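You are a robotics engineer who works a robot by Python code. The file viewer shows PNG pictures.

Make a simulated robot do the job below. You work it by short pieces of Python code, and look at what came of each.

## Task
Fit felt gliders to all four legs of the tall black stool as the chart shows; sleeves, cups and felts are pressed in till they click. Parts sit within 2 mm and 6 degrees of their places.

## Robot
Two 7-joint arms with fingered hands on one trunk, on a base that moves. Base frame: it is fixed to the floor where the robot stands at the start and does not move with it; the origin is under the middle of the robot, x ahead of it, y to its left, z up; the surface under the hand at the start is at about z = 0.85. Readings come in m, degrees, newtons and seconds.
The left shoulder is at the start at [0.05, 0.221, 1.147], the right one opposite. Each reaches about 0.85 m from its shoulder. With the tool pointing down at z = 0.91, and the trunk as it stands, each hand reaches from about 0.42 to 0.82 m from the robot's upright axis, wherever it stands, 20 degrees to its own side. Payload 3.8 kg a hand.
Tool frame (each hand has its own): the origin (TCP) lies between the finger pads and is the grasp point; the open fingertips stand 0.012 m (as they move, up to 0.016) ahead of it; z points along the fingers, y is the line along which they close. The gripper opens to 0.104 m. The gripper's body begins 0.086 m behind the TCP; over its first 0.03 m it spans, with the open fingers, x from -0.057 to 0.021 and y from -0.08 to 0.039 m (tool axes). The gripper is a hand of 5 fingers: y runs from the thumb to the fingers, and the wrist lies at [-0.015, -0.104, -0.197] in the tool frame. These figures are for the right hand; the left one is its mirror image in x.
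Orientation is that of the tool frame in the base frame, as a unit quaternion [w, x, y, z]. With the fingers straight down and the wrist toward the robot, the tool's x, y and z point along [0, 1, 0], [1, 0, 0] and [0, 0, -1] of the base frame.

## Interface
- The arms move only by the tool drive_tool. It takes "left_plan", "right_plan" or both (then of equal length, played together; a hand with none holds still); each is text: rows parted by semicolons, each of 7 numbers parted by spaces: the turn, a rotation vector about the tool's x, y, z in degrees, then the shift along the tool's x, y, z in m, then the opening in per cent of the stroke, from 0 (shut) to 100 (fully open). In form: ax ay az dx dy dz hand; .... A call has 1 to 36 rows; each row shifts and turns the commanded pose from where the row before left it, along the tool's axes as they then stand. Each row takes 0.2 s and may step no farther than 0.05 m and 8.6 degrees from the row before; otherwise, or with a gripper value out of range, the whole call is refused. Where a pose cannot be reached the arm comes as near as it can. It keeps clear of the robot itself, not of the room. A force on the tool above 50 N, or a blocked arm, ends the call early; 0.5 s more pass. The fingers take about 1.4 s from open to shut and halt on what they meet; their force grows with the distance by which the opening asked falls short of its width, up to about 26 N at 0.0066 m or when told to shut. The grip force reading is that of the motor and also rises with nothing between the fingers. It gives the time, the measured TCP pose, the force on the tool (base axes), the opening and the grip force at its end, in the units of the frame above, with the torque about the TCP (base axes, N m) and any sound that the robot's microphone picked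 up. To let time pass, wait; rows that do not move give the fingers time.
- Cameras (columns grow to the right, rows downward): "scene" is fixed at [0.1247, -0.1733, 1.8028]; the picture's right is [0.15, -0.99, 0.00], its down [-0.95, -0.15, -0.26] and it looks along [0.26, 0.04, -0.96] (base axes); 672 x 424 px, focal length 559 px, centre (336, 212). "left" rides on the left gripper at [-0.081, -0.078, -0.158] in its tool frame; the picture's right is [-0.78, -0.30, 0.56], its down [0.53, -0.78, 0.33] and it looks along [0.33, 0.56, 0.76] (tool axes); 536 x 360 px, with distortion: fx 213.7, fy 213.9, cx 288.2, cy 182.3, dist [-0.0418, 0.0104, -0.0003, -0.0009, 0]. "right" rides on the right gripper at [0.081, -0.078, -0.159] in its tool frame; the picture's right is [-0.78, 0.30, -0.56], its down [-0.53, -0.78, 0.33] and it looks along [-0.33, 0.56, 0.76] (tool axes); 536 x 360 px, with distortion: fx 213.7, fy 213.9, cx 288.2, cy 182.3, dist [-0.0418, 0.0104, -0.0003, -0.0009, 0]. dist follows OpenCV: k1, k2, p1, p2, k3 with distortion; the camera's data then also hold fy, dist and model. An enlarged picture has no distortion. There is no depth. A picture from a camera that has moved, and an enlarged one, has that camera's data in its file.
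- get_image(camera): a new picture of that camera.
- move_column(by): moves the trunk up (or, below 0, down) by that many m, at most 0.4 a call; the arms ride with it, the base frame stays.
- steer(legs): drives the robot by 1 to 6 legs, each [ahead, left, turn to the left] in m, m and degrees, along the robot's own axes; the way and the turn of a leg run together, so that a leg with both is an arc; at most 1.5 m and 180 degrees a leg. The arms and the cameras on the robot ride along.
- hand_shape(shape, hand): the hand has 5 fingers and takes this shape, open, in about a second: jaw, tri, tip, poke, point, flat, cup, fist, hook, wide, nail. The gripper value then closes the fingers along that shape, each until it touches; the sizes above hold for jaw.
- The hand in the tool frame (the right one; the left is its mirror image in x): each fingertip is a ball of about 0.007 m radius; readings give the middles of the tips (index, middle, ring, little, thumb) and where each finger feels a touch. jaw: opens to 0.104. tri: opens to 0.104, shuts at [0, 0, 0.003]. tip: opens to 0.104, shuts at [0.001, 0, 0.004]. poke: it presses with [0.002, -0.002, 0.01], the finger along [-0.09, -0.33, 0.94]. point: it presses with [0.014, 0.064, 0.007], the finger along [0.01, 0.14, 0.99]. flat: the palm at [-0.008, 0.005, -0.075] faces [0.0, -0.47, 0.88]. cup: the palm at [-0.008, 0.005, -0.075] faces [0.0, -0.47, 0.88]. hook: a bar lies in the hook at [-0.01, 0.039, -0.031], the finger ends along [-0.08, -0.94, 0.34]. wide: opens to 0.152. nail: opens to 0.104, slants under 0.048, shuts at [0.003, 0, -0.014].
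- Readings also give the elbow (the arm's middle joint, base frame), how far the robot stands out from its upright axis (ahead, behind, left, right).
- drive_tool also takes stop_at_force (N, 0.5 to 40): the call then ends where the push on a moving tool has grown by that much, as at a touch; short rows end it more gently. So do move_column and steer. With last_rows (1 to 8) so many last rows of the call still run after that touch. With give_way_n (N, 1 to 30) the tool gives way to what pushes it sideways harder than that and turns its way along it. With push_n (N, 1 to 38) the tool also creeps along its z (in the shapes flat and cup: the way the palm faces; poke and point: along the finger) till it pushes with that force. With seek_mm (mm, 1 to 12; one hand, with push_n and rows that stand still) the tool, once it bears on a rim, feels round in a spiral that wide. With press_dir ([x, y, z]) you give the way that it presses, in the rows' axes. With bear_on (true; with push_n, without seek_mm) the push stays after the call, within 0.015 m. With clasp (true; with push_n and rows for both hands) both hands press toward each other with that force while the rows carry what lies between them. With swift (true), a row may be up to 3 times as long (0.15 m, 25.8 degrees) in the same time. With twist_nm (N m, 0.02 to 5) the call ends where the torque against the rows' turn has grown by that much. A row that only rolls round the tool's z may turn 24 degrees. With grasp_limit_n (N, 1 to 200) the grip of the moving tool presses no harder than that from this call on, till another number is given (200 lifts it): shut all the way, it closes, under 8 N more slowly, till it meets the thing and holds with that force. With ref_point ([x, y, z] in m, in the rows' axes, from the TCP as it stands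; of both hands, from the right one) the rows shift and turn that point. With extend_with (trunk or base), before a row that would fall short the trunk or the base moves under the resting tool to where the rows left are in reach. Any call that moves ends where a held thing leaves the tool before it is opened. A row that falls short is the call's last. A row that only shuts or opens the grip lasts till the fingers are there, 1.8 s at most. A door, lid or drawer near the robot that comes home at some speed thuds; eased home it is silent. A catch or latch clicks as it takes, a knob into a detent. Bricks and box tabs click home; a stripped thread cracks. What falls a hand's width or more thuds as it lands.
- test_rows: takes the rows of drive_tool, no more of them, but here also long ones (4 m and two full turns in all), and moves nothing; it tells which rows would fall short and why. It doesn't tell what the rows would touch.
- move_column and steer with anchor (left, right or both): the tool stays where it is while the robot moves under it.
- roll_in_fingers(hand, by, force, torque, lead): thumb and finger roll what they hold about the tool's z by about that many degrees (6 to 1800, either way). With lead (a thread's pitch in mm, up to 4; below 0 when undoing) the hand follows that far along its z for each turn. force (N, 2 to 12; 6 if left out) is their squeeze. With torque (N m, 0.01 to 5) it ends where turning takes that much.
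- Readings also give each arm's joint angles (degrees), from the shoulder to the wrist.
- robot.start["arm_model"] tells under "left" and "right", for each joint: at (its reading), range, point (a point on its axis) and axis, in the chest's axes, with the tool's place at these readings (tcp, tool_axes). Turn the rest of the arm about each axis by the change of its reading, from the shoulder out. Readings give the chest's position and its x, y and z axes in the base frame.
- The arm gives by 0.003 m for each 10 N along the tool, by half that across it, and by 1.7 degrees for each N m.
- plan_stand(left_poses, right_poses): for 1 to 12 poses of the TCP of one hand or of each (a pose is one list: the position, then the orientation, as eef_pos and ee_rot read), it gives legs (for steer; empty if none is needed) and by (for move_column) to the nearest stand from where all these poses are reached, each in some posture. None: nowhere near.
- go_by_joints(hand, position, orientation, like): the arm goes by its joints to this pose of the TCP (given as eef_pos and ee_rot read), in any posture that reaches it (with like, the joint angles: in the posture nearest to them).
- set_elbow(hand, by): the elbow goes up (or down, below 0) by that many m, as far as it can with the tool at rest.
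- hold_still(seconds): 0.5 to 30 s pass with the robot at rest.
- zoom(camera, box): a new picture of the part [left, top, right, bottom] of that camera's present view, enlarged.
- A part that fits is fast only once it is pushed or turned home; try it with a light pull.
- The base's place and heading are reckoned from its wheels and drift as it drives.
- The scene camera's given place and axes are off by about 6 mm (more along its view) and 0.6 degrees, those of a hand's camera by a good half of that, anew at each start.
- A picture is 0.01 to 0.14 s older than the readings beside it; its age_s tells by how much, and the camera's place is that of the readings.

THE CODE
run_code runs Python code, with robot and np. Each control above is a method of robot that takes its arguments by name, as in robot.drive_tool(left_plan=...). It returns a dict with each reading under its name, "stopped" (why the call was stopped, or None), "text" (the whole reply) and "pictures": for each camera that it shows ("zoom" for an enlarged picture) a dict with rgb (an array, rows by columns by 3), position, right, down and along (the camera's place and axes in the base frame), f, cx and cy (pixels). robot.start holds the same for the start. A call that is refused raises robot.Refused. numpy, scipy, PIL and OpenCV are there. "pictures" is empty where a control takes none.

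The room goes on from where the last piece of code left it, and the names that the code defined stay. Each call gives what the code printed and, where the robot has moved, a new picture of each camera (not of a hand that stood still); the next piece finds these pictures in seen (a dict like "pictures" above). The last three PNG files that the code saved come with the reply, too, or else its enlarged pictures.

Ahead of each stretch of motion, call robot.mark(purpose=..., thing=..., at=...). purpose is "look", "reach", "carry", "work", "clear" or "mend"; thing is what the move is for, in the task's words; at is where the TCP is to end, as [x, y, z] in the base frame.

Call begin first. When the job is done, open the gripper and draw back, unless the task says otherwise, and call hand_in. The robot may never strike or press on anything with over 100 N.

Request:
begin()

```text
The code runs in /workdir/runs/start0.
time_s: 0.0
left_eef_pos: [0.5535, 0.0932, 1.0885]
left_ee_rot: [-0.001, 0.707, 0.707, -0.002]
left_ft_force: [-0.5, -0.1, -0.5]
left_torque: [0.0, 0.01, 0.02]
left_width: 0.1033
left_finger_force: 0.1
left_shape: jaw
left_fingertips: [[-0.0058, 0.0583, 0.0034], [0.0112, 0.0591, 0.0036], [0.0277, 0.0601, 0.0004], [0.0434, 0.0568, -0.0191], [-0.0007, -0.0589, 0.002]]
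left_joint angles: [71.7, 15.7, -32.0, 101.9, 29.3, -115.1, 37.8]
left_elbow: [0.3156, 0.2852, 1.0448]
right_eef_pos: [0.4497, -0.39, 1.1079]
right_ee_rot: [0.0, 0.707, 0.707, 0.0]
right_ft_force: [0.2, 0.8, -0.5]
right_torque: [-0.02, -0.01, -0.01]
right_width: 0.1036
right_finger_force: 0.1
right_shape: jaw
right_fingertips: [[0.0056, 0.058, 0.0032], [-0.0111, 0.0593, 0.0041], [-0.0278, 0.0589, -0.0003], [-0.043, 0.057, -0.019], [0.0005, -0.0587, 0.0022]]
right_joint angles: [16.9, 87.1, 20.9, 115.5, 84.5, -84.5, 24.5]
right_elbow: [0.0792, -0.511, 1.1478]
trunk travel left (down, up): [-0.225, 0.231]
robot x, y, heading: [0.0007, -0.0007, 0.0]
stands out: [0.63, 0.316, 0.355, 0.578]
chest position: [0.011, -0.0006, 1.1524]
chest axes: [[0.99, 0.0, -0.1411], [0.0, 1.0, 0.0001], [0.1411, -0.0001, 0.99]]
at 0 s; pictures: scene, right, left
```

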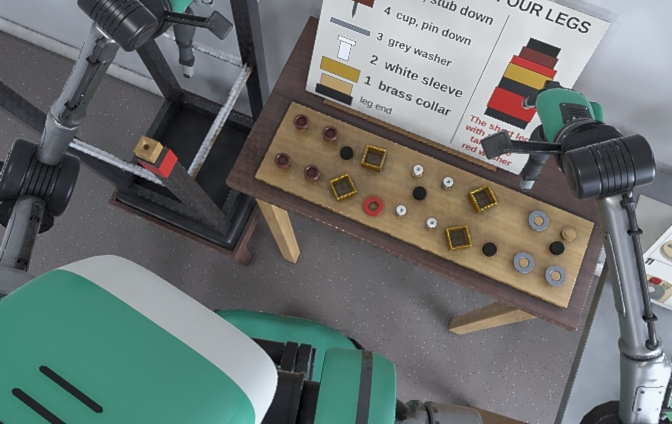

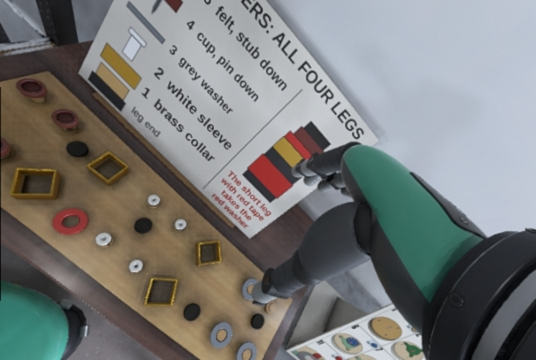

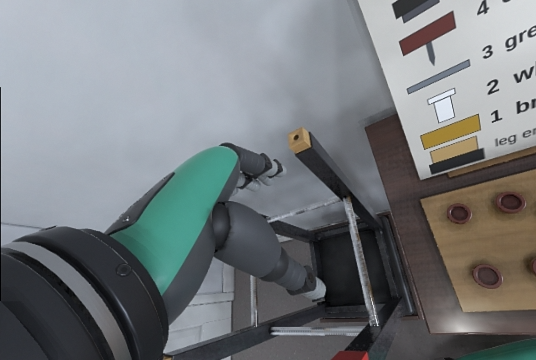

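```python
import numpy as np, json
from PIL import Image
print(robot.start.keys())
for c,p in robot.start['pictures'].items():
    print(c,{k:(v if k!='rgb' else v.shape) for k,v in p.items()})
print(robot.start['arm_model'])
r=robot.zoom(camera='scene',box=[290,0,630,200]); Image.fromarray(r['pictures']['zoom']['rgb']).save('z1.png'); print(r['text']); print({k:(v if k!='rgb' else v.shape) for k,v in r['pictures']['zoom'].items()})
r=robot.zoom(camera='right',box=[70,0,390,240]); Image.fromarray(r['pictures']['zoom']['rgb']).save('z2.png')
r=robot.zoom(camera='left',box=[350,0,536,200]); Image.fromarray(r['pictures']['zoom']['rgb']).save('z3.png')
```

```text
dict_keys(['stopped', 'text', 'time_s', 'left_eef_pos', 'left_ee_rot', 'left_ft_force', 'left_torque', 'left_width', 'left_finger_force', 'left_shape', 'left_fingertips', 'left_joint angles', 'left_elbow', 'right_eef_pos', 'right_ee_rot', 'right_ft_force', 'right_torque', 'right_width', 'right_finger_force', 'right_shape', 'right_fingertips', 'right_joint angles', 'right_elbow', 'trunk travel left (down, up)', 'robot x, y, heading', 'stands out', 'chest position', 'chest axes', 'pictures', 'arm_model'])
scene {'position': array([ 0.1247, -0.1733,  1.8028]), 'right': array([ 0.1544, -0.988 ,  0.    ]), 'down': array([-0.9528, -0.1489, -0.2645]), 'along': array([ 0.2613,  0.0408, -0.9644]), 'f': 559.1, 'cx': 336.0, 'cy': 212.0, 'age_s': 0.022, 'rgb': (424, 672, 3)}
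right {'position': array([ 0.3727, -0.3077,  1.2659]), 'right': array([ 0.2954, -0.7756,  0.5579]), 'down': array([-0.7775, -0.5345, -0.3314]), 'along': array([ 0.5553, -0.3358, -0.7609]), 'f': 213.7, 'cx': 288.2, 'cy': 182.3, 'fy': 213.9, 'dist': array([-0.0418,  0.0104, -0.0003, -0.0009,  0.    ]), 'model': 'radial', 'age_s': 0.044, 'rgb': (360, 536, 3)}
left {'position': array([0.4758, 0.0132, 1.247 ]), 'right': array([-0.2972, -0.7765, -0.5557]), 'down': array([-0.7767,  0.5351, -0.3322]), 'along': array([ 0.5553,  0.333 , -0.7621]), 'f': 213.7, 'cx': 288.2, 'cy': 182.3, 'fy': 213.9, 'dist': array([-0.0418,  0.0104, -0.0003, -0.0009,  0.    ]), 'model': 'radial', 'age_s': 0.023, 'rgb': (360, 536, 3)}
{'left': {'at': [71.71, 15.74, -31.96, 101.89, 29.28, -115.12, 37.76], 'range': [[-66.0, 170.0], [-23.0, 147.0], [-147.0, 147.0], [2.0, 144.0], [-164.0, 164.0], [-115.0, 115.0], [-172.0, 172.0]], 'point': [[0.0397, 0.1522, 0.0002], [0.0397, 0.2212, 0.0002], [0.1198, 0.245, -0.0262], [0.3185, 0.2853, -0.0655], [0.369, 0.2319, 0.0151], [0.4148, 0.1083, 0.195], [0.4537, 0.1083, 0.1561]], 'axis': [[0.0, -1.0, 0.0001], [0.3137, 0.0001, 0.9495], [-0.9139, -0.2712, 0.3019], [0.0525, -0.8167, -0.5747], [-0.2055, 0.5544, -0.8065], [-0.4321, -0.7908, -0.4335], [-0.7078, -0.0004, 0.7064]], 'slides': [False, False, False, False, False, False, False], 'tcp': [0.5459, 0.0934, 0.0143], 'tool_axes': [[-0.0006, 1.0, 0.0], [0.9901, 0.0006, 0.1402], [0.1402, 0.0001, -0.9901]]}, 'right': {'at': [16.91, 87.11, 20.92, 115.46, 84.52, -84.53, 24.54], 'range': [[-66.0, 170.0], [-23.0, 147.0], [-147.0, 147.0], [2.0, 144.0], [-164.0, 164.0], [-115.0, 115.0], [-172.0, 172.0]], 'point': [[0.0397, -0.152, 0.0002], [0.0397, -0.221, 0.0002], [0.041, -0.3085, -0.004], [0.0673, -0.5132, 0.0043], [0.1519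, -0.4967, 0.0711], [0.3096, -0.4046, 0.1991], [0.3486, -0.4046, 0.1603]], 'axis': [[0.0, -1.0, 0.0001], [-0.9567, 0.0, -0.291], [0.0147, -0.9987, -0.0481], [-0.6131, -0.047, 0.7886], [0.7069, 0.4131, 0.5742], [0.2926, -0.9098, 0.2944], [0.7085, -0.0005, -0.7057]], 'slides': [False, False, False, False, False, False, False], 'tcp': [0.4408, -0.3897, 0.0186], 'tool_axes': [[0.0006, 1.0, -0.0002], [0.99, -0.0005, 0.1411], [0.1411, -0.0003, -0.99]]}}
1.98 times; it has an f, cx and cy of its own
{'position': array([ 0.1247, -0.1733,  1.8028]), 'right': array([ 0.1544, -0.988 ,  0.    ]), 'down': array([-0.9528, -0.1489, -0.2645]), 'along': array([ 0.2613,  0.0408, -0.9644]), 'f': 1105.1, 'cx': 90.9, 'cy': 419.0, 'age_s': 0.022, 'rgb': (424, 672, 3)}
at 0 s; pictures: z1.png, z2.png, z3.png
```

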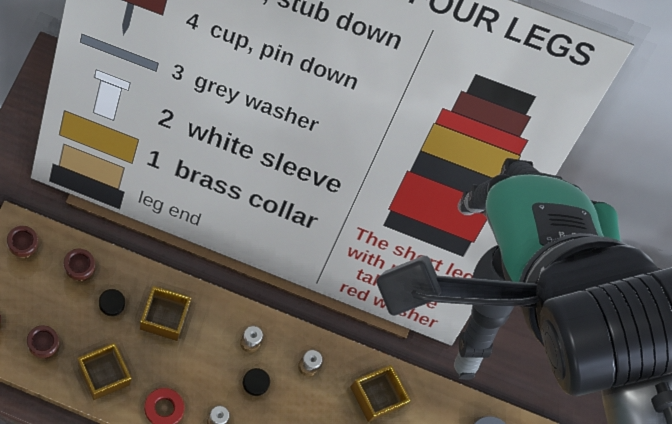

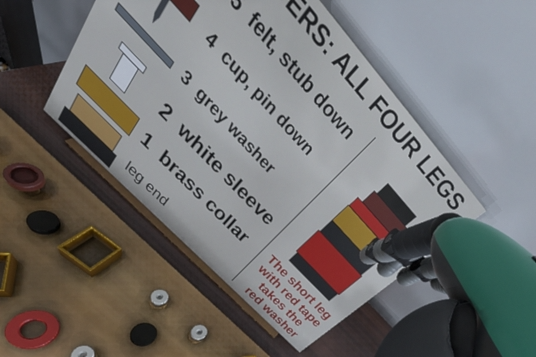

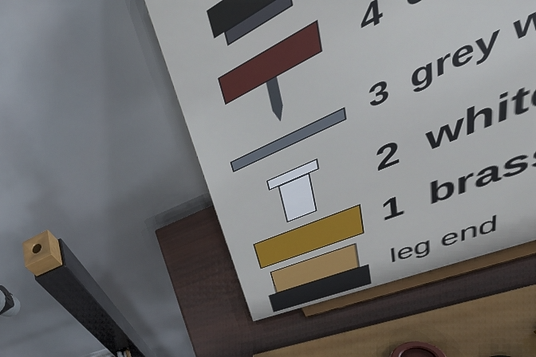

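```python
def sv(r,name,cam='zoom'):
    Image.fromarray(r['pictures'][cam]['rgb']).save(name)
    return r['pictures'][cam]
Z={}
Z['a']=sv(robot.zoom(camera='scene',box=[255,100,395,220]),'z1.png')
Z['b']=sv(robot.zoom(camera='scene',box=[355,150,510,265]),'z2.png')
Z['c']=sv(robot.zoom(camera='scene',box=[465,190,600,310]),'z3.png')
for k in Z: print({a:(v if a!='rgb' else v.shape) for a,v in Z[k].items()})
```

```text
{'position': array([ 0.1247, -0.1733,  1.8028]), 'right': array([ 0.1544, -0.988 ,  0.    ]), 'down': array([-0.9528, -0.1489, -0.2645]), 'along': array([ 0.2613,  0.0408, -0.9644]), 'f': 1975.5, 'cx': 374.9, 'cy': 395.7, 'age_s': 0.022, 'rgb': (424, 672, 3)}
{'position': array([ 0.1247, -0.1733,  1.8028]), 'right': array([ 0.1544, -0.988 ,  0.    ]), 'down': array([-0.9528, -0.1489, -0.2645]), 'along': array([ 0.2613,  0.0408, -0.9644]), 'f': 2061.4, 'cx': -19.8, 'cy': 228.6, 'age_s': 0.022, 'rgb': (424, 672, 3)}
{'position': array([ 0.1247, -0.1733,  1.8028]), 'right': array([ 0.1544, -0.988 ,  0.    ]), 'down': array([-0.9528, -0.1489, -0.2645]), 'along': array([ 0.2613,  0.0408, -0.9644]), 'f': 1975.5, 'cx': -358.3, 'cy': 77.7, 'age_s': 0.022, 'rgb': (424, 672, 3)}
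at 0 s; pictures: z1.png, z2.png, z3.png
```

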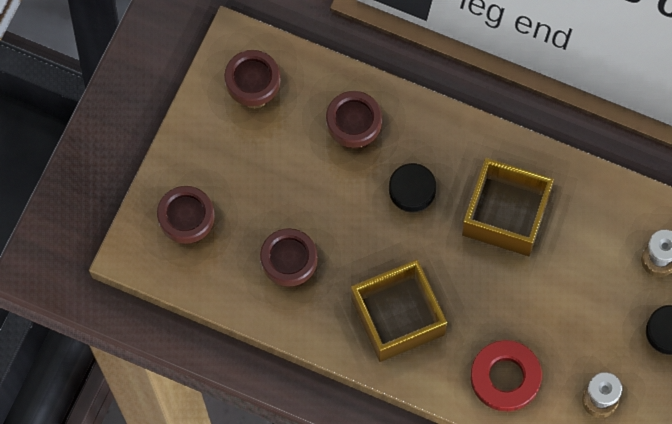

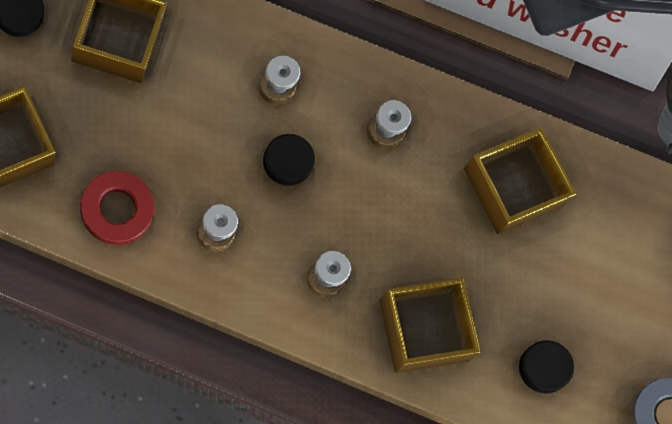

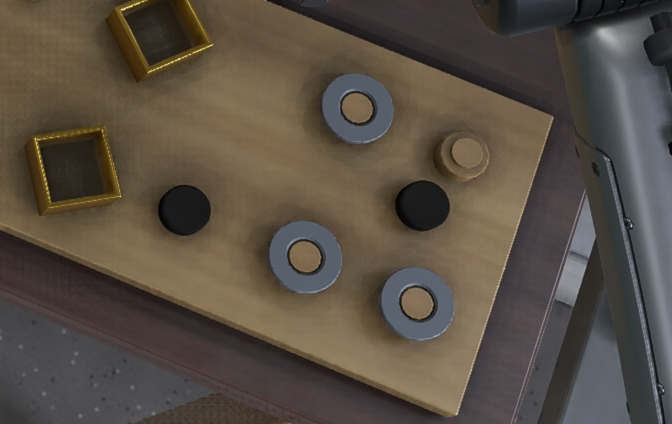

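```python
Z['r1']=sv(robot.zoom(camera='right',box=[0,60,140,200]),'z1.png')
Z['r2']=sv(robot.zoom(camera='right',box=[40,180,200,290]),'z2.png')
Z['r3']=sv(robot.zoom(camera='right',box=[135,255,290,360]),'z3.png')
```

```text
at 0 s; pictures: z1.png, z2.png, z3.png
```

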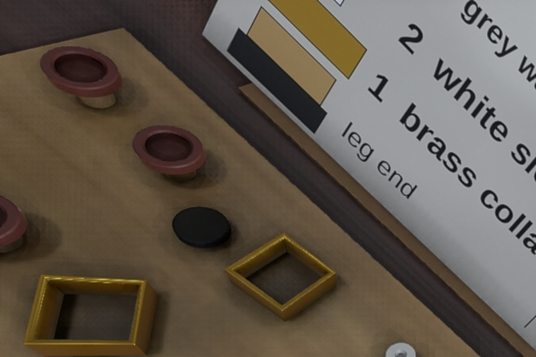

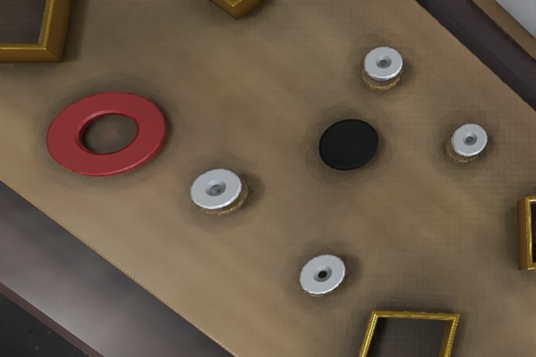

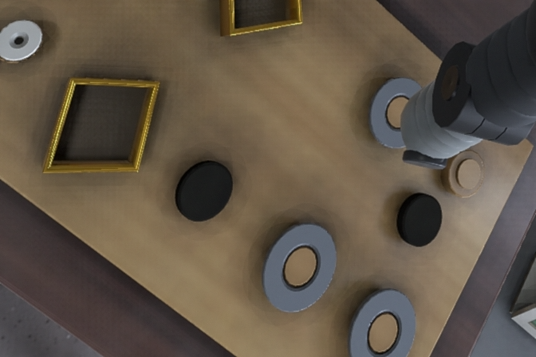

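```python
Z['s1']=sv(robot.zoom(camera='scene',box=[105,115,217,186]),'z1.png')
Z['l1']=sv(robot.zoom(camera='left',box=[255,110,345,170]),'z2.png')
Z['l2']=sv(robot.zoom(camera='left',box=[140,150,440,360]),'z3.png')
```

```text
at 0 s; pictures: z1.png, z2.png, z3.png
```

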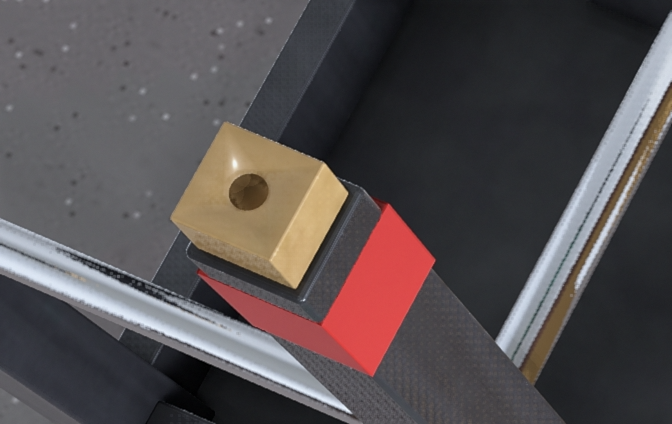

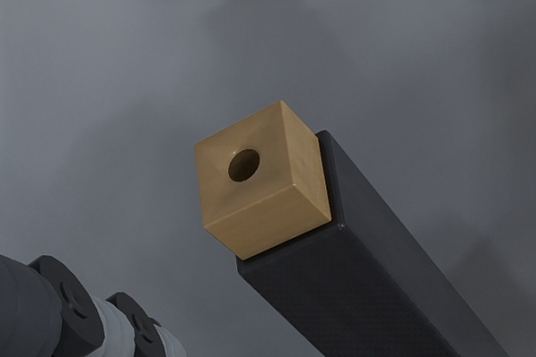

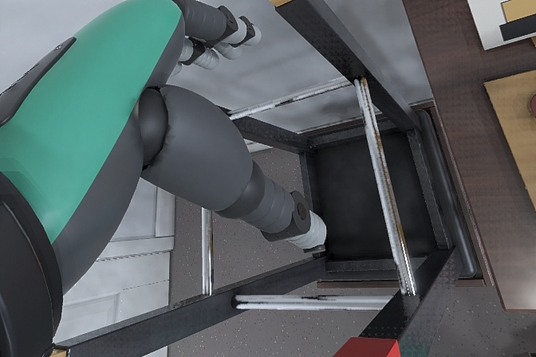

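```python
import cv2
from scipy.spatial.transform import Rotation as Rot
np.set_printoptions(precision=4,suppress=True,linewidth=160)
def ray(p,u,v):
    if p.get('dist') is not None:
        K=np.array([[p['f'],0,p['cx']],[0,p.get('fy',p['f']),p['cy']],[0,0,1]])
        x,y=cv2.undistortPointsIter(np.array([[[u,v]]],float),K,np.array(p['dist']),None,None,(3,100,1e-9))[0,0]
    else:
        x=(u-p['cx'])/p['f']; y=(v-p['cy'])/p.get('fy',p['f'])
    d=x*np.array(p['right'])+y*np.array(p['down'])+np.array(p['along'])
    return np.array(p['position']),d/np.linalg.norm(d)
def onz(p,u,v,z):
    o,d=ray(p,u,v); return o+d*(z-o[2])/d[2]
def tri(obs):
    A=np.zeros((3,3));b=np.zeros(3);R=[ray(*o) for o in obs]
    for o,d in R:
        M=np.eye(3)-np.outer(d,d);A+=M;b+=M@o
    X=np.linalg.solve(A,b)
    return X,[float(np.linalg.norm(np.cross(X-o,d))) for o,d in R]
def proj(p,X):
    X=np.atleast_2d(X)-np.array(p['position'])
    x=X@p['right']/(X@p['along']);y=X@p['down']/(X@p['along'])
    if p.get('dist') is not None:
        k1,k2,p1,p2,k3=p['dist'];r2=x*x+y*y;s=1+k1*r2+k2*r2*r2+k3*r2**3
        x,y=x*s+2*p1*x*y+p2*(r2+2*x*x),y*s+p1*(r2+2*y*y)+2*p2*x*y
    return np.stack([x*p['f']+p['cx'],y*p.get('fy',p['f'])+p['cy']],1)
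S0=robot.start['pictures']
for k in ['r1','r2','l1']: print({a:(v if a!='rgb' else v.shape) for a,v in Z[k].items()})
print('cup1',tri([(Z['a'],253,78),(Z['r1'],80,67)]))
print('cup2',tri([(Z['a'],354,118),(Z['r1'],168,148)]))
print('felt1',tri([(Z['a'],412,186),(Z['r1'],200,225)]))
print('red',tri([(Z['b'],117,205),(Z['r2'],106,132)]))
print('sl1',tri([(Z['b'],283,72),(Z['r2'],383,63)]))
print('sl2',tri([(Z['b'],394,117),(Z['r2'],469,139)]))
print('sl3',tri([(Z['b'],220,221),(Z['r2'],216,189)]))
print('sl4',tri([(Z['b'],333,268),(Z['r2'],322,274)]))
print('felt2',tri([(Z['b'],289,157),(Z['r2'],348,143)]))
print('felt3',tri([(Z['c'],184,208),(Z['r3'],204,190)]))
print('felt4',tri([(Z['c'],422,204),(Z['r3'],420,219)]))
print('w2',tri([(Z['c'],305,256),(Z['r3'],300,267)]))
print('w3',tri([(Z['c'],417,302),(Z['r3'],383,332)]))
print('board corner',tri([(Z['a'],222,8),(Z['r1'],126,29)]))
print('board corner',tri([(Z['c'],553,118),(Z['r3'],533,143)]))
print('cup1 L',tri([(Z['a'],253,78),(S0['left'],458,212)]))
print('cup1 LR',tri([(Z['r1'],80,67),(S0['left'],458,212)]))
for z in [0.85,0.9,0.95,1.0]:
    print(z,onz(Z['s1'],249,191,z),onz(Z['l1'],244,164,z),onz(S0['left'],170,358,z))
```

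```text
{'position': array([ 0.3727, -0.3077,  1.2659]), 'right': array([ 0.2954, -0.7756,  0.5579]), 'down': array([-0.7775, -0.5345, -0.3314]), 'along': array([ 0.5553, -0.3358, -0.7609]), 'f': 525.0, 'cx': 735.6, 'cy': 311.7, 'age_s': 0.044, 'rgb': (357, 536, 3)}
{'position': array([ 0.3727, -0.3077,  1.2659]), 'right': array([ 0.2954, -0.7756,  0.5579]), 'down': array([-0.7775, -0.5345, -0.3314]), 'along': array([ 0.5553, -0.3358, -0.7609]), 'f': 667.3, 'cx': 809.2, 'cy': 7.2, 'age_s': 0.044, 'rgb': (357, 536, 3)}
{'position': array([0.4758, 0.0132, 1.247 ]), 'right': array([-0.2972, -0.7765, -0.5557]), 'down': array([-0.7767,  0.5351, -0.3322]), 'along': array([ 0.5553,  0.333 , -0.7621]), 'f': 1261.8, 'cx': 197.2, 'cy': 429.9, 'age_s': 0.023, 'rgb': (357, 536, 3)}
cup1 (array([ 0.5327, -0.0473,  0.88  ]), [0.0023467757755676077, 0.0023467757755675197])
cup2 (array([ 0.5194, -0.101 ,  0.8759]), [0.0011705348410804724, 0.0011705348410805036])
felt1 (array([ 0.4936, -0.1348,  0.8595]), [0.0008608362553409777, 0.0008608362553411467])
red (array([ 0.402 , -0.1965,  0.8567]), [0.000837586905751617, 0.0008375869057515605])
sl1 (array([ 0.4805, -0.2666,  0.8586]), [0.0005551398569890041, 0.0005551398569889539])
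sl2 (array([ 0.4666, -0.3235,  0.8553]), [0.0015596658335493435, 0.0015596658335493758])
sl3 (array([ 0.3975, -0.2455,  0.8699]), [0.0014078621178292296, 0.001407862117829274])
sl4 (array([ 0.3824, -0.3009,  0.8722]), [0.0019916263045444663, 0.001991626304544411])
felt2 (array([ 0.4393, -0.2756,  0.8532]), [0.0013762947131418105, 0.0013762947131417526])
felt3 (array([ 0.3529, -0.404 ,  0.8734]), [0.003165437080687052, 0.0031654370806871003])
felt4 (array([ 0.3708, -0.5115,  0.8857]), [0.0029442580217731123, 0.0029442580217731978])
w2 (array([ 0.3372, -0.4597,  0.8828]), [0.003017614843746314, 0.003017614843746286])
w3 (array([ 0.3234, -0.5118,  0.8851]), [0.0028485586915378697, 0.002848558691537845])
board corner (array([ 0.5829, -0.0204,  0.8505]), [0.0025462796751939344, 0.002546279675193895])
board corner (array([ 0.426 , -0.5742,  0.8773]), [0.002884027752477103, 0.0028840277524770914])
cup1 L (array([ 0.5319, -0.0496,  0.8816]), [0.0030472702662325845, 0.0030472702662325173])
cup1 LR (array([ 0.5331, -0.0507,  0.8861]), [0.0004390296192285409, 0.00043902961922859555])
0.85 [0.451  0.2279 0.85  ] [0.8702 0.1198 0.85  ] [0.5116 0.6848 0.85  ]
0.9 [0.4339 0.2068 0.9   ] [0.8205 0.1064 0.9   ] [0.5071 0.6002 0.9   ]
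0.95 [0.4168 0.1858 0.95  ] [0.7708 0.093  0.95  ] [0.5026 0.5156 0.95  ]
1.0 [0.3996 0.1647 1.    ] [0.7212 0.0795 1.    ] [0.4981 0.431  1.    ]
at 0 s; pictures: none, as the robot has not moved
```

```python
Z['s2']=sv(robot.zoom(camera='scene',box=[0,0,300,280]),'z1.png')
Z['l3']=sv(robot.zoom(camera='left',box=[290,270,425,360]),'z2.png')
Z['l4']=sv(robot.zoom(camera='left',box=[130,290,235,360]),'z3.png')
```

```text
at 0 s; pictures: z1.png, z2.png, z3.png
```

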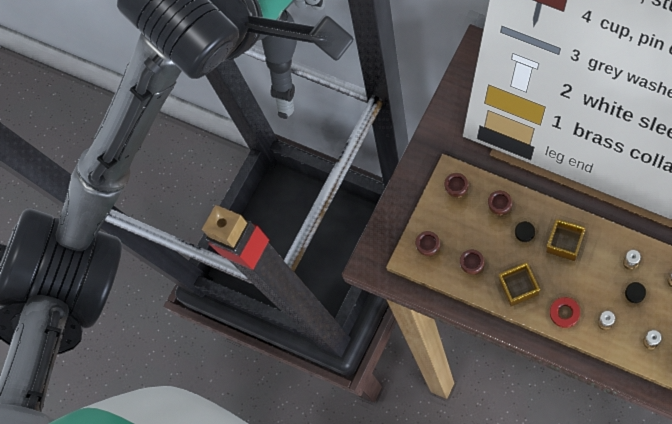

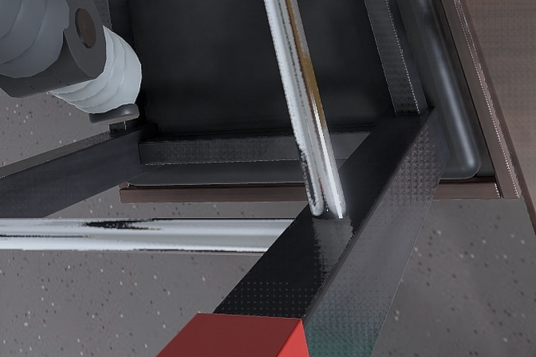

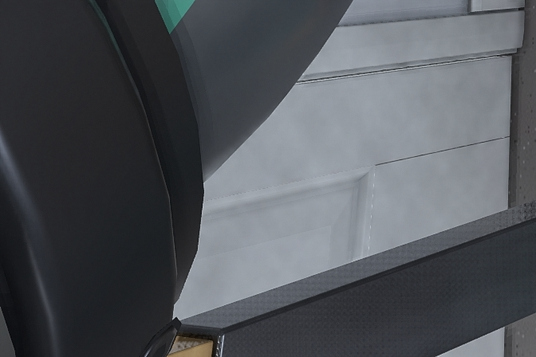

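```python
print('tape corner',tri([(Z['s1'],435,260),(Z['l3'],303,319)]))
print('rung A',tri([(Z['s2'],290,266),(Z['l3'],330,215)]))
print('rung B',tri([(Z['s2'],376,100),(Z['l2'],360,80)]))
for z in [0.94,0.96,0.98,1.0]:
    print(z,'A',onz(Z['s1'],249,191,z),'B',onz(Z['l1'],244,164,z),'C',onz(Z['l4'],215,340,z))
    print('  Acorners',[onz(Z['s1'],*q,z)[:2] for q in [(226,122),(325,163),(274,264),(171,219)]])
    print('  Bcorners',[onz(Z['l1'],*q,z)[:2] for q in [(282,99),(294,184),(204,228),(194,146)]])
```

```text
tape corner (array([0.4221, 0.148 , 0.897 ]), [0.0017320568112386507, 0.001732056811238668])
rung A (array([0.4363, 0.1631, 0.761 ]), [7.514229299474515e-06, 7.514229299428066e-06])
rung B (array([0.6837, 0.0948, 0.7751]), [0.0018651163287136117, 0.001865116328713562])
0.94 A [0.4202 0.19   0.94  ] B [0.7808 0.0957 0.94  ] C [0.5033 0.5263 0.94  ]
  Acorners [array([0.4392, 0.2013]), array([0.4316, 0.1712]), array([0.4003, 0.178 ]), array([0.4088, 0.2093])]
  Bcorners [array([0.7943, 0.0737]), array([0.7595, 0.0834]), array([0.7682, 0.1181]), array([0.8029, 0.1092])]
0.96 A [0.4133 0.1816 0.96  ] B [0.7609 0.0903 0.96  ] C [0.5015 0.4928 0.96  ]
  Acorners [array([0.432 , 0.1926]), array([0.4244, 0.1632]), array([0.3939, 0.1698]), array([0.4022, 0.2004])]
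  Bcorners [array([0.7736, 0.0698]), array([0.741 , 0.0788]), array([0.7491, 0.1112]), array([0.7816, 0.103 ])]
0.98 A [0.4065 0.1731 0.98  ] B [0.741  0.0849 0.98  ] C [0.4997 0.4594 0.98  ]
  Acorners [array([0.4247, 0.1839]), array([0.4173, 0.1552]), array([0.3875, 0.1617]), array([0.3956, 0.1915])]
  Bcorners [array([0.7528, 0.0659]), array([0.7225, 0.0742]), array([0.7301, 0.1044]), array([0.7603, 0.0967])]
1.0 A [0.3996 0.1647 1.    ] B [0.7212 0.0795 1.    ] C [0.4979 0.426  1.    ]
  Acorners [array([0.4174, 0.1753]), array([0.4102, 0.1472]), array([0.3811, 0.1535]), array([0.389 , 0.1826])]
  Bcorners [array([0.7321, 0.0619]), array([0.7041, 0.0697]), array([0.711 , 0.0976]), array([0.739 , 0.0905])]
at 0 s; pictures: none, as the robot has not moved
```

```python
import time
sc=S0['scene']
print('table leg L foot',onz(sc,293,262,0),'table leg R foot',onz(sc,452,332,0))
print('table corners',onz(sc,227,183,0.835),onz(sc,575,331,0.835),onz(sc,313,17,0.835))
print('stand foot',onz(sc,245,264,0),'stand top corner',onz(sc,236,258,0.2),onz(sc,110,200,0.2),onz(sc,236,258,0.25))
for z in (0.2,0.3,0.4): print('base front',z,onz(sc,230,309,z),onz(sc,300,318,z),onz(sc,360,345,z))
def qdown(yaw):
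    R=Rot.from_euler('z',yaw,degrees=True).as_matrix()@np.array([[0,1,0],[1,0,0],[0,0,-1.]])
    return R
def R2q(R):
    q=Rot.from_matrix(R).as_quat(); return [float(q[3]),float(q[0]),float(q[1]),float(q[2])]
def q2R(q): return Rot.from_quat([q[1],q[2],q[3],q[0]]).as_matrix()
def pose(p,yaw): return [float(x) for x in p]+R2q(qdown(yaw))
LEG={'A':(0.403,0.169),'B':(0.731,0.082),'C':(0.49,0.497),'D':(0.818,0.41)}
for nm,p,y in [('A',(0.403,0.169,1.0),-15),('B',(0.731,0.082,1.0),-15),('C',(0.49,0.497,1.0),-15),('D',(0.818,0.41,1.0),-15),('D',(0.818,0.41,1.0),15),('w',(0.33,-0.51,0.87),-70),('col',(0.38,-0.35,0.86),-60),('cup',(0.53,-0.05,0.88),-30)]:
    r=robot.plan_stand(left_poses=[pose(p,y)])
    print(nm,'L',r['text'] if r else r)
for nm,p,y in [('A',(0.403,0.169,1.0),45),('B',(0.731,0.082,1.0),25),('C',(0.49,0.497,1.0),60),('D',(0.818,0.41,1.0),45),('w',(0.33,-0.51,0.87),-15),('col',(0.38,-0.35,0.86),0),('cup',(0.53,-0.05,0.88),15)]:
    r=robot.plan_stand(right_poses=[pose(p,y)])
    print(nm,'R',r['text'] if r else r)
```

```text
table leg L foot [0.4243 0.0155 0.    ] table leg R foot [ 0.2815 -0.5196  0.    ]
table corners [0.4104 0.0722 0.835 ] [ 0.2428 -0.5651  0.835 ] [ 0.7764 -0.0253  0.835 ]
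stand foot [0.3937 0.169  0.    ] stand top corner [0.3771 0.1603 0.2   ] [0.4914 0.5679 0.2   ] [0.3692 0.1499 0.25  ]
base front 0.2 [0.2306 0.1476 0.2   ] [ 0.2364 -0.0529  0.2   ] [ 0.1891 -0.2311  0.2   ]
base front 0.3 [0.224  0.1276 0.3   ] [ 0.2294 -0.0604  0.3   ] [ 0.1851 -0.2275  0.3   ]
base front 0.4 [0.2173 0.1076 0.4   ] [ 0.2225 -0.068   0.4   ] [ 0.1811 -0.2239  0.4   ]
A L legs: []
by: 0.0
B L legs: [[0.075, -0.075, 0.0]]
by: -0.1
C L legs: []
by: 0.0
D L legs: [[0.075, 0.3, 0.0], [0.0, 0.0, -30.0]]
by: 0.0
D L legs: [[0.075, 0.3, 0.0], [0.0, 0.0, -30.0]]
by: 0.0
w L legs: [[0.0, -0.225, 0.0]]
by: 0.0
col L legs: [[0.0, -0.075, 0.0]]
by: 0.0
cup L legs: []
by: 0.0
A R legs: []
by: 0.0
B R legs: [[0.075, 0.0, 0.0], [0.0, 0.0, 15.0]]
by: -0.1
C R legs: [[0.075, 0.3, 0.0]]
by: 0.0
D R legs: [[0.075, 0.3, 0.0], [0.0, 0.0, 60.0]]
by: 0.0
w R legs: []
by: 0.0
col R legs: []
by: 0.0
cup R legs: []
by: 0.0
at 0 s; pictures: scene
```

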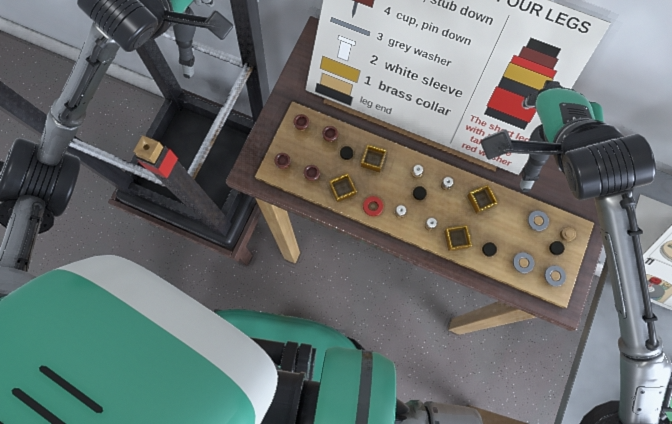

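```python
from scipy.optimize import least_squares
AM=robot.start['arm_model']
def fk_chest(side,q,full=False):
    m=AM[side];R=np.eye(3);t=np.zeros(3);pts=[];axs=[]
    for i in range(7):
        a=np.array(m['axis'][i]);a=a/np.linalg.norm(a);p=np.array(m['point'][i])
        pts.append(R@p+t);axs.append(R@a)
        Ri=Rot.from_rotvec(a*np.radians(q[i]-m['at'][i])).as_matrix()
        t=R@(p-Ri@p)+t;R=R@Ri
    P=R@np.array(m['tcp'])+t;Rt=R@np.array(m['tool_axes']).T
    return (P,Rt,np.array(pts),np.array(axs)) if full else (P,Rt)
CH0=(np.array(robot.start['chest position']),np.array(robot.start['chest axes']).T)
for s in ['left','right']:
    P,R=fk_chest(s,AM[s]['at']);print(CH0[1]@P+CH0[0],CH0[1]@R)
def ik(side,P,R,ch=CH0,q0=None,margin=2,n=6,seed=0):
    Pc=ch[1].T@(np.array(P)-ch[0]);Rc=ch[1].T@R
    lo,hi=np.array(AM[side]['range']).T;lo=lo+margin;hi=hi-margin
    rng=np.random.default_rng(seed);best=None
    for k in range(n):
        q=np.clip(np.array(q0 if q0 is not None else AM[side]['at'],float) if k==0 else rng.uniform(lo,hi),lo,hi)
        for it in range(80):
            p,r,pts,axs=fk_chest(side,q,True)
            e=np.r_[Pc-p,0.3*Rot.from_matrix(Rc@r.T).as_rotvec()]
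            if np.linalg.norm(e)<2e-4:break
            J=np.r_[np.cross(axs,p-pts).T,0.3*axs.T]
            act=np.ones(7)
            for _ in range(3):
                Ja=J*act;dq=np.degrees(Ja.T@np.linalg.solve(Ja@Ja.T+1e-3*np.eye(6),e))
                bad=((q<=lo)&(dq<0))|((q>=hi)&(dq>0))
                if not bad.any():break
                act[bad]=0
            dq*=min(1,20/max(1e-9,abs(dq).max()))
            q=np.clip(q+dq,lo,hi)
        err=np.linalg.norm(e)
        if best is None or err<best[0]:best=(err,q)
        if err<5e-4:break
    return best
t=time.time()
for z in [0.87,1.0,1.05]:
  for ang in [-60,-40,-20,0,20,40]:
    row=[]
    for d in [0.35,0.45,0.55,0.6,0.65,0.7,0.75]:
        P=np.array([0.05+d*np.cos(np.radians(ang)),0.221+d*np.sin(np.radians(ang)),z])
        e,q=ik('left',P,qdown(ang),n=2);row.append(round(e*1000))
    print(z,ang,row)
print(time.time()-t)
```

```text
[0.5535 0.0928 1.0895] [[-0.0006  1.     -0.0009]
 [ 1.      0.0006  0.0002]
 [ 0.0002 -0.0009 -1.    ]]
[ 0.45   -0.3903  1.1086] [[ 0.0006  1.      0.    ]
 [ 1.     -0.0005 -0.0002]
 [-0.0002 -0.     -1.    ]]
0.87 -60 [2, 0, 0, 0, 4, 46, 105]
0.87 -40 [2, 0, 0, 0, 0, 0, 32]
0.87 -20 [2, 0, 0, 0, 0, 0, 23]
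0.87 0 [2, 0, 0, 0, 0, 0, 23]
0.87 20 [1, 0, 0, 0, 0, 0, 24]
0.87 40 [1, 0, 0, 0, 0, 0, 24]
1.0 -60 [8, 0, 0, 0, 3, 42, 100]
1.0 -40 [8, 0, 0, 0, 0, 0, 29]
1.0 -20 [8, 0, 0, 0, 0, 0, 20]
1.0 0 [8, 0, 0, 0, 0, 0, 20]
1.0 20 [7, 0, 0, 0, 0, 0, 20]
1.0 40 [7, 0, 0, 0, 0, 0, 21]
1.05 -60 [0, 0, 0, 0, 5, 43, 96]
1.05 -40 [0, 0, 0, 0, 0, 0, 33]
1.05 -20 [0, 0, 0, 0, 0, 0, 25]
1.05 0 [0, 0, 0, 0, 0, 0, 25]
1.05 20 [0, 0, 0, 0, 0, 0, 25]
1.05 40 [0, 0, 0, 0, 0, 0, 25]
6.408458709716797
at 0 s; pictures: none, as the robot has not moved
```

```python
Z['b1']=sv(robot.zoom(camera='scene',box=[160,220,480,424]),'z1.png')
Z['b2']=sv(robot.zoom(camera='right',box=[0,200,240,360]),'z2.png')
Z['b3']=sv(robot.zoom(camera='scene',box=[420,200,672,424]),'z3.png')
```

```text
at 0 s; pictures: z1.png, z2.png, z3.png
```

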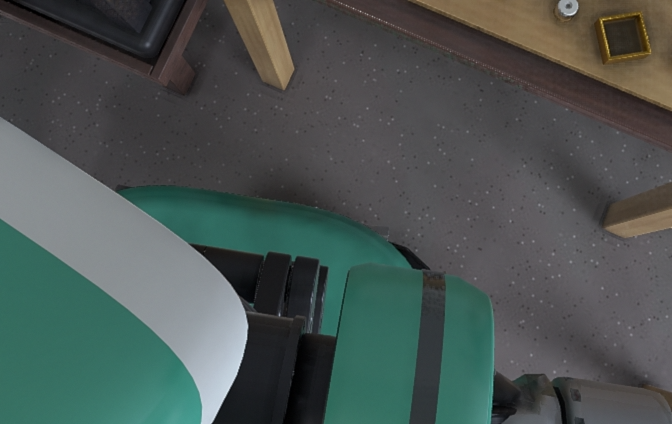

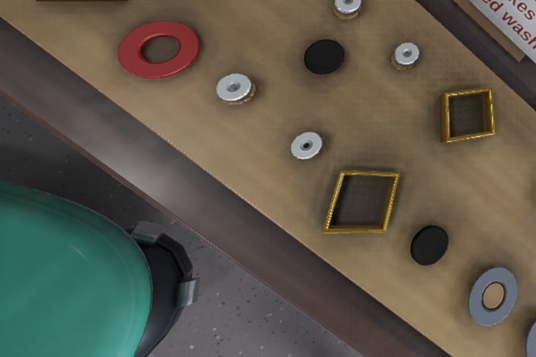

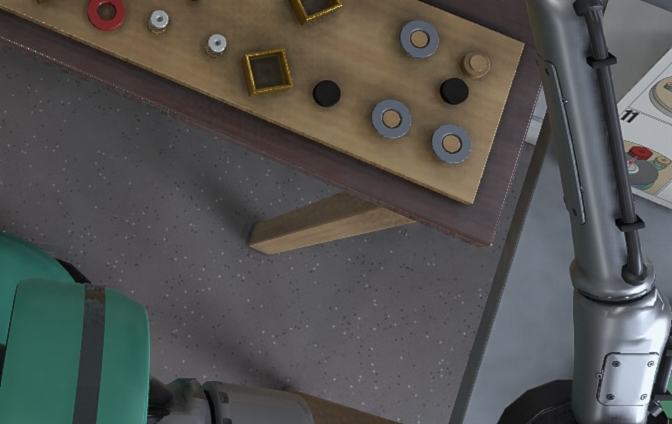

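```python
for z in (0.1,0.2,0.3):
    print(z,'base',[onz(Z['b1'],*q,z)[:2] for q in [(118,187),(160,185),(270,198),(350,222),(410,250),(430,268)]])
    print(z,'baseR',[onz(Z['b2'],*q,z)[:2] for q in [(0,181),(80,200),(145,222),(192,262),(197,295),(170,335)]])
for z in (0.7,0.75,0.85,0.95): print(z,'right table',[onz(Z['b3'],*q,z)[:2] for q in [(450,424),(545,120),(528,145)]])
print('leg',onz(Z['b3'],285,392,0))
print('stand',[onz(Z['b1'],*q,0)[:2] for q in [(185,94),(165,88)]],[onz(Z['b1'],158,80,z)[:2] for z in (0.1,0.15,0.2)])
print('stand tri',tri([(Z['s2'],360,383),(Z['l3'],500,197)]))
print('chart bl',tri([(Z['a'],332,6),(Z['r1'],240,88)]))
print('chart bl',tri([(S0['scene'],305,91),(S0['right'],77,73)]))
print('chart br',tri([(S0['scene'],520,175),(S0['right'],249,237)]))
print('chart tr',tri([(S0['scene'],611,22),(S0['right'],378,137)]))
```

```text
0.1 base [array([0.2274, 0.2114]), array([0.2397, 0.1518]), array([ 0.246 , -0.0091]), array([ 0.2302, -0.1288]), array([ 0.2046, -0.2197]), array([ 0.1843, -0.2515])]
0.1 baseR [array([0.2147, 0.0316]), array([ 0.2205, -0.0649]), array([ 0.2177, -0.1572]), array([ 0.186 , -0.2514]), array([ 0.1481, -0.2877]), array([ 0.0945, -0.2891])]
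0.2 base [array([0.2214, 0.1888]), array([0.2329, 0.1328]), array([ 0.2388, -0.0187]), array([ 0.224 , -0.1314]), array([ 0.1999, -0.217 ]), array([ 0.1808, -0.2469])]
0.2 baseR [array([0.2283, 0.0025]), array([ 0.2336, -0.0857]), array([ 0.231 , -0.1701]), array([ 0.202 , -0.2562]), array([ 0.1673, -0.2894]), array([ 0.1184, -0.2907])]
0.3 base [array([0.2154, 0.1662]), array([0.2261, 0.1137]), array([ 0.2317, -0.0284]), array([ 0.2178, -0.134 ]), array([ 0.1953, -0.2143]), array([ 0.1773, -0.2423])]
0.3 baseR [array([ 0.2418, -0.0266]), array([ 0.2466, -0.1065]), array([ 0.2443, -0.183 ]), array([ 0.218, -0.261]), array([ 0.1866, -0.2911]), array([ 0.1423, -0.2923])]
0.7 right table [array([ 0.0837, -0.5899]), array([ 0.4013, -0.6731]), array([ 0.3718, -0.6562])]
0.75 right table [array([ 0.0855, -0.571 ]), array([ 0.3887, -0.6504]), array([ 0.3606, -0.6344])]
0.85 right table [array([ 0.0893, -0.5332]), array([ 0.3637, -0.6051]), array([ 0.3382, -0.5906])]
0.95 right table [array([ 0.093 , -0.4954]), array([ 0.3386, -0.5598]), array([ 0.3158, -0.5468])]
leg [ 0.0652 -0.5889  0.    ]
stand [array([0.3909, 0.1607]), array([0.3954, 0.1936])] [array([0.3906, 0.1859]), array([0.3828, 0.1753]), array([0.375 , 0.1648])]
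stand tri (array([0.3744, 0.1458, 0.3001]), [0.008197290522725057, 0.00819729052272511])
chart bl (array([ 0.5962, -0.0768,  0.8414]), [0.0013892887213000048, 0.0013892887213000232])
chart bl (array([ 0.612 , -0.0385,  0.8449]), [0.0023707212163984566, 0.0023707212163984106])
chart br (array([ 0.5041, -0.4515,  0.8484]), [0.0017822753571750465, 0.0017822753571749513])
chart tr (array([ 0.6374, -0.4796,  1.1243]), [0.00022493141210514546, 0.00022493141210493413])
at 0 s; pictures: none, as the robot has not moved
```

```python
def chest_at(x,y,h,dz=0):
    Rz=Rot.from_euler('z',h,degrees=True).as_matrix()
    return (Rz@CH0[0]+np.array([x,y,dz]),Rz@CH0[1])
def family(side,P,R,ch,n=14):
    out=[]
    lo,hi=np.array(AM[side]['range']).T
    rng=np.random.default_rng(1)
    for k in range(n):
        q0=np.array([rng.uniform(0,140),rng.uniform(0,110),rng.uniform(-80,80),rng.uniform(30,130),rng.uniform(-100,100),rng.uniform(-110,-40),rng.uniform(-60,60)])
        e,q=ik(side,P,R,ch,q0=q0,n=1)
        if e<1e-3:
            pts=fk_chest(side,q,True)[2];el=ch[1]@pts[3]+ch[0]
            out.append((el[2],el,q,np.minimum(q-lo,hi-q).min()))
    out.sort(key=lambda o:o[0]);return out
def show(nm,P,yaw,ch):
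    f=family('left',np.array(P),qdown(yaw),ch)
    if not f: print(nm,yaw,'NONE');return
    b=max(f,key=lambda o:o[3])
    print(nm,yaw,len(f),'elbow z %.2f..%.2f'%(f[0][0],f[-1][0]),'best',b[1].round(2),b[2].round(0),round(b[3]))
ch=chest_at(0,0,0)
print('S1')
for y in (-15,-45,-75,-105): show('A',(0.403,0.169,1.01),y,ch)
for y in (-15,-45,-75):
    show('collar',(0.43,-0.14,0.86),y,ch); show('sl',(0.3975,-0.2455,0.87),y,ch)
ch=chest_at(0.03,0.02,-45)
print('S2')
for y in (-15,15):show('B',(0.731,0.082,1.01),y,ch);show('D',(0.818,0.41,1.01),y,ch)
for y in (-15,20,75):show('C',(0.49,0.497,1.01),y,ch)
for y in (-45,-75):show('w3',(0.323,-0.512,0.87),y,ch);show('w1',(0.42,-0.485,0.87),y,ch)
for y in (-15,-45):show('cup',(0.45,-0.03,0.88),y,ch)
```

```text
S1
A -15 9 elbow z 0.96..1.14 best [0.16 0.49 1.1 ] [ 66.  70. -43. 141.  67. -85.  50.] 3
A -45 11 elbow z 0.93..1.15 best [0.13 0.5  1.15] [ 94.  79. -74. 134.  91. -63.  11.] 10
A -75 10 elbow z 0.96..1.17 best [0.16 0.49 1.14] [ 87.  74. -67. 123. 111. -69. -28.] 21
A -105 8 elbow z 0.99..1.36 best [0.2  0.47 1.11] [ 80.  63. -59. 111. 119. -86. -56.] 29
collar -15 11 elbow z 0.89..1.05 best [0.33 0.23 1.05] [ 79.   8. -89. 102.  35. -85.  80.] 30
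sl -15 11 elbow z 0.94..1.07 best [0.31 0.12 1.06] [ 79. -13. -89.  85.  35. -88.  82.] 10
collar -45 11 elbow z 0.89..1.04 best [0.32 0.27 1.04] [ 75.  15. -83. 104.  43. -68.  45.] 38
sl -45 11 elbow z 0.92..1.05 best [0.32 0.17 1.05] [ 79.  -5. -87.  90.  42. -70.  52.] 18
collar -75 11 elbow z 0.90..1.12 best [0.34 0.28 1.12] [ 93.  17. -99.  97.  79. -44.   8.] 40
sl -75 10 elbow z 0.93..1.08 best [0.33 0.18 1.08] [ 85.  -1. -90.  85.  69. -53.  14.] 22
S2
B -15 14 elbow z 0.95..1.23 best [0.41 0.36 1.18] [ 73. 102. -59. 107.  73. -66.  41.] 37
D -15 14 elbow z 1.08..1.21 best [0.41 0.37 1.16] [ 97. 102. -75.  48.  97. -66. -27.] 45
B 15 14 elbow z 0.97..1.28 best [0.44 0.34 1.19] [ 33.  98. -20. 108.  63. -83.  76.] 32
D 15 14 elbow z 1.04..1.24 best [0.5  0.15 1.24] [123.  38.  93.  64. -88. -56. -50.] 47
C -15 9 elbow z 0.97..1.37 best [0.47 0.23 1.28] [ 144.   48.   64.  102.  -86.  -96. -126.] 19
C 20 9 elbow z 0.94..1.32 best [0.49 0.17 1.26] [128.  40.  71. 116. -73. -84. -99.] 28
C 75 10 elbow z 0.93..1.26 best [0.51 0.08 1.17] [102.  27.  79. 123. -78. -64. -34.] 21
w3 -45 11 elbow z 1.00..1.08 best [ 0.35 -0.11  1.08] [ 83. -11. -83.  56.  38. -76.  71.] 12
w1 -45 12 elbow z 0.98..1.08 best [ 0.41 -0.08  1.08] [ 83.   2. -81.  62.  40. -72.  64.] 25
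w3 -75 12 elbow z 0.98..1.08 best [ 0.39 -0.09  1.08] [ 85.  -2. -85.  63.  52. -59.  41.] 21
w1 -75 12 elbow z 0.97..1.09 best [ 0.44 -0.05  1.09] [ 86.   9. -86.  64.  60. -54.  31.] 32
cup -15 NONE
cup -45 NONE
at 0 s; pictures: none, as the robot has not moved
```

```python
import pickle
STATE={'r':robot.start}
def tcp(side='left',r=None):
    r=r or STATE['r']; return np.array(r[side+'_eef_pos']),q2R(r[side+'_ee_rot'])
def mosaic(cam,n=3,box=None):
    W,H=(672,424) if cam=='scene' else (536,360)
    box=box or [0,0,W,H];tiles=[]
    w=(box[2]-box[0])/n;h=(box[3]-box[1])/n
    for i in range(n):
        for j in range(n):
            b=[max(0,box[0]+i*w-4),max(0,box[1]+j*h-4),min(W,box[0]+(i+1)*w+4),min(H,box[1]+(j+1)*h+4)]
            r=robot.zoom(camera=cam,box=[int(round(x)) for x in b]);tiles.append(r['pictures']['zoom'])
    f=float(np.median([t['f'] for t in tiles]))
    xs=[];ys=[]
    for t in tiles:
        h_,w_=t['rgb'].shape[:2]
        xs+=[(0-t['cx'])/t['f'],(w_-t['cx'])/t['f']];ys+=[(0-t['cy'])/t['f'],(h_-t['cy'])/t['f']]
    cx=-min(xs)*f;cy=-min(ys)*f;Wm=int((max(xs)-min(xs))*f);Hm=int((max(ys)-min(ys))*f)
    img=np.zeros((Hm,Wm,3),np.uint8)
    for t in sorted(tiles,key=lambda t:t['f']):
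        s=f/t['f'];M=np.array([[s,0,cx-s*t['cx']],[0,s,cy-s*t['cy']]])
        wimg=cv2.warpAffine(t['rgb'],M,(Wm,Hm),flags=cv2.INTER_CUBIC)
        m=cv2.warpAffine(np.full(t['rgb'].shape[:2],255,np.uint8),M,(Wm,Hm),flags=cv2.INTER_LINEAR)
        m=cv2.erode(m,np.ones((3,3)))==255
        img[m]=wimg[m]
    p={k:tiles[0][k] for k in ['position','right','down','along']};p.update(f=f,cx=cx,cy=cy,rgb=img,cam=cam,tiles=tiles)
    if cam!='scene': p['tcp']=tcp(cam)
    return p
t=time.time()
M={}
M['L0']=mosaic('left',4);M['R0']=mosaic('right',4);M['S0']=mosaic('scene',4)
print(time.time()-t,[ (M[k]['rgb'].shape,M[k]['f']) for k in M])
r=robot.zoom(camera='left',box=[255,110,345,170]);print(r.keys(),r['text'])
for k in ['position','right','down','along']: print(k,repr(r['pictures']['zoom'][k].tolist()))
print(repr(robot.start['left_eef_pos']),repr(robot.start['left_ee_rot']))
Image.fromarray(M['L0']['rgb']).resize((1000,int(1000*M['L0']['rgb'].shape[0]/M['L0']['rgb'].shape[1]))).save('z1.png')
```

```text
25.18741488456726 [((1339, 2001, 3), 761.55), ((1339, 2001, 3), 761.55), ((1598, 2532, 3), 2107.15)]
dict_keys(['stopped', 'text', '5.90 times; it has an f, cx and cy of its own', 'pictures']) 5.90 times; it has an f, cx and cy of its own
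position [0.4758, 0.0132, 1.247]
right [-0.2972, -0.7765, -0.5557]
down [-0.7767, 0.5351, -0.3322]
along [0.5553, 0.333, -0.7621]
[0.5535, 0.0932, 1.0885] [-0.001, 0.707, 0.707, -0.002]
at 0 s; pictures: z1.png
```

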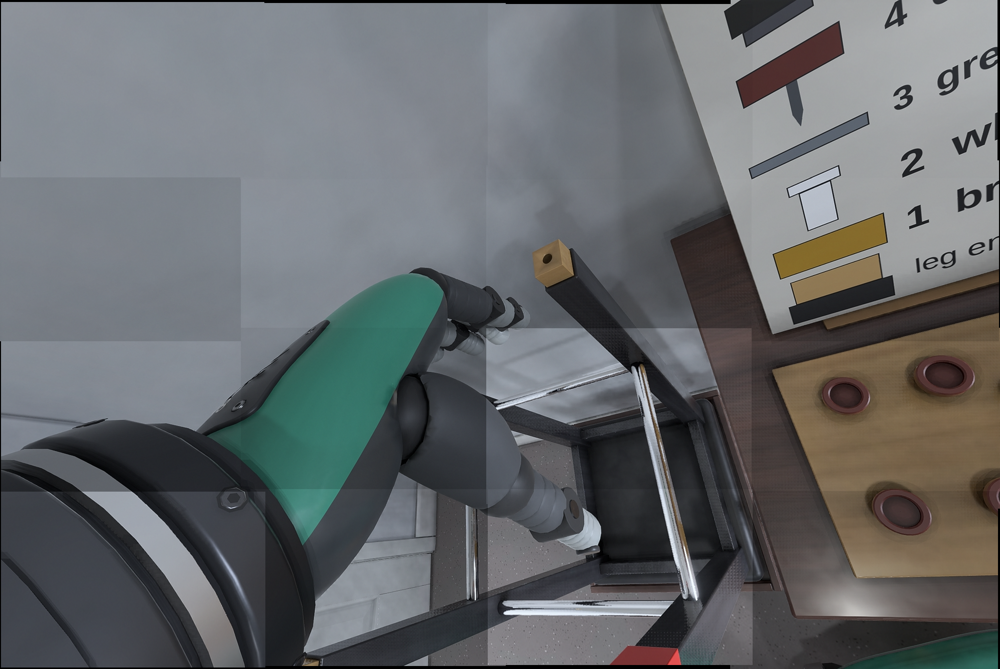

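```python
def brief(r,side='left'):
    STATE['r']=r
    ks=['time_s']+[side+k for k in ['_eef_pos','_ee_rot','_ft_force','_torque','_width','_finger_force','_joint angles','_elbow']]
    print('stopped:',r['stopped'],'|',' '.join('%s=%s'%(k.replace(side+'_',''),r.get(k)) for k in ks))
    known=set(robot.start.keys())
    ex={k:v for k,v in r.items() if k not in known}
    if ex: print('  extra:',ex)
robot.mark(purpose='reach',thing='brass collar',at=[0.5535,0.0932,1.2085])
r=robot.move_column(by=0.12);STATE['r']=r;print(r['text'])
M['L1']=mosaic('left',4);M['R1']=mosaic('right',4)
```

```text
time_s: 2.0
left_eef_pos: [0.5544, 0.094, 1.2082]
left_ee_rot: [-0.001, 0.707, 0.707, -0.002]
left_ft_force: [-0.4, -0.1, 0.1]
left_torque: [0.01, -0.02, -0.01]
left_width: 0.1033
left_finger_force: 0.0
left_shape: jaw
left_fingertips: [[-0.0058, 0.0583, 0.0034], [0.0112, 0.0591, 0.0036], [0.0277, 0.0601, 0.0004], [0.0434, 0.0568, -0.0191], [-0.0007, -0.0589, 0.002]]
left_joint angles: [63.9, 9.7, -27.3, 94.9, 20.9, -112.5, 30.2]
left_elbow: [0.2917, 0.2602, 1.1587]
right_eef_pos: [0.4516, -0.3909, 1.227]
right_ee_rot: [-0.001, 0.707, 0.707, 0.002]
right_ft_force: [0.9, 0.0, 0.0]
right_torque: [-0.04, 0.05, 0.03]
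right_width: 0.1041
right_finger_force: 0.0
right_shape: jaw
right_fingertips: [[0.0056, 0.058, 0.0032], [-0.0111, 0.0593, 0.0041], [-0.0278, 0.0589, -0.0003], [-0.043, 0.057, -0.019], [0.0005, -0.0587, 0.0022]]
right_joint angles: [8.0, 102.7, 12.1, 110.5, 93.7, -67.9, 24.5]
right_elbow: [0.0382, -0.5051, 1.3445]
trunk travel left (down, up): [-0.345, 0.111]
robot x, y, heading: [0.0007, -0.0007, 0.0]
stands out: [0.63, 0.316, 0.324, 0.575]
chest position: [-0.0204, 0.0002, 1.2748]
chest axes: [[0.9994, 0.0, -0.0345], [0.0, 1.0, 0.0002], [0.0345, -0.0002, 0.9994]]
at 2 s; pictures: scene, right, left, 115_zoom.png, 116_zoom.png, 117_zoom.png
```

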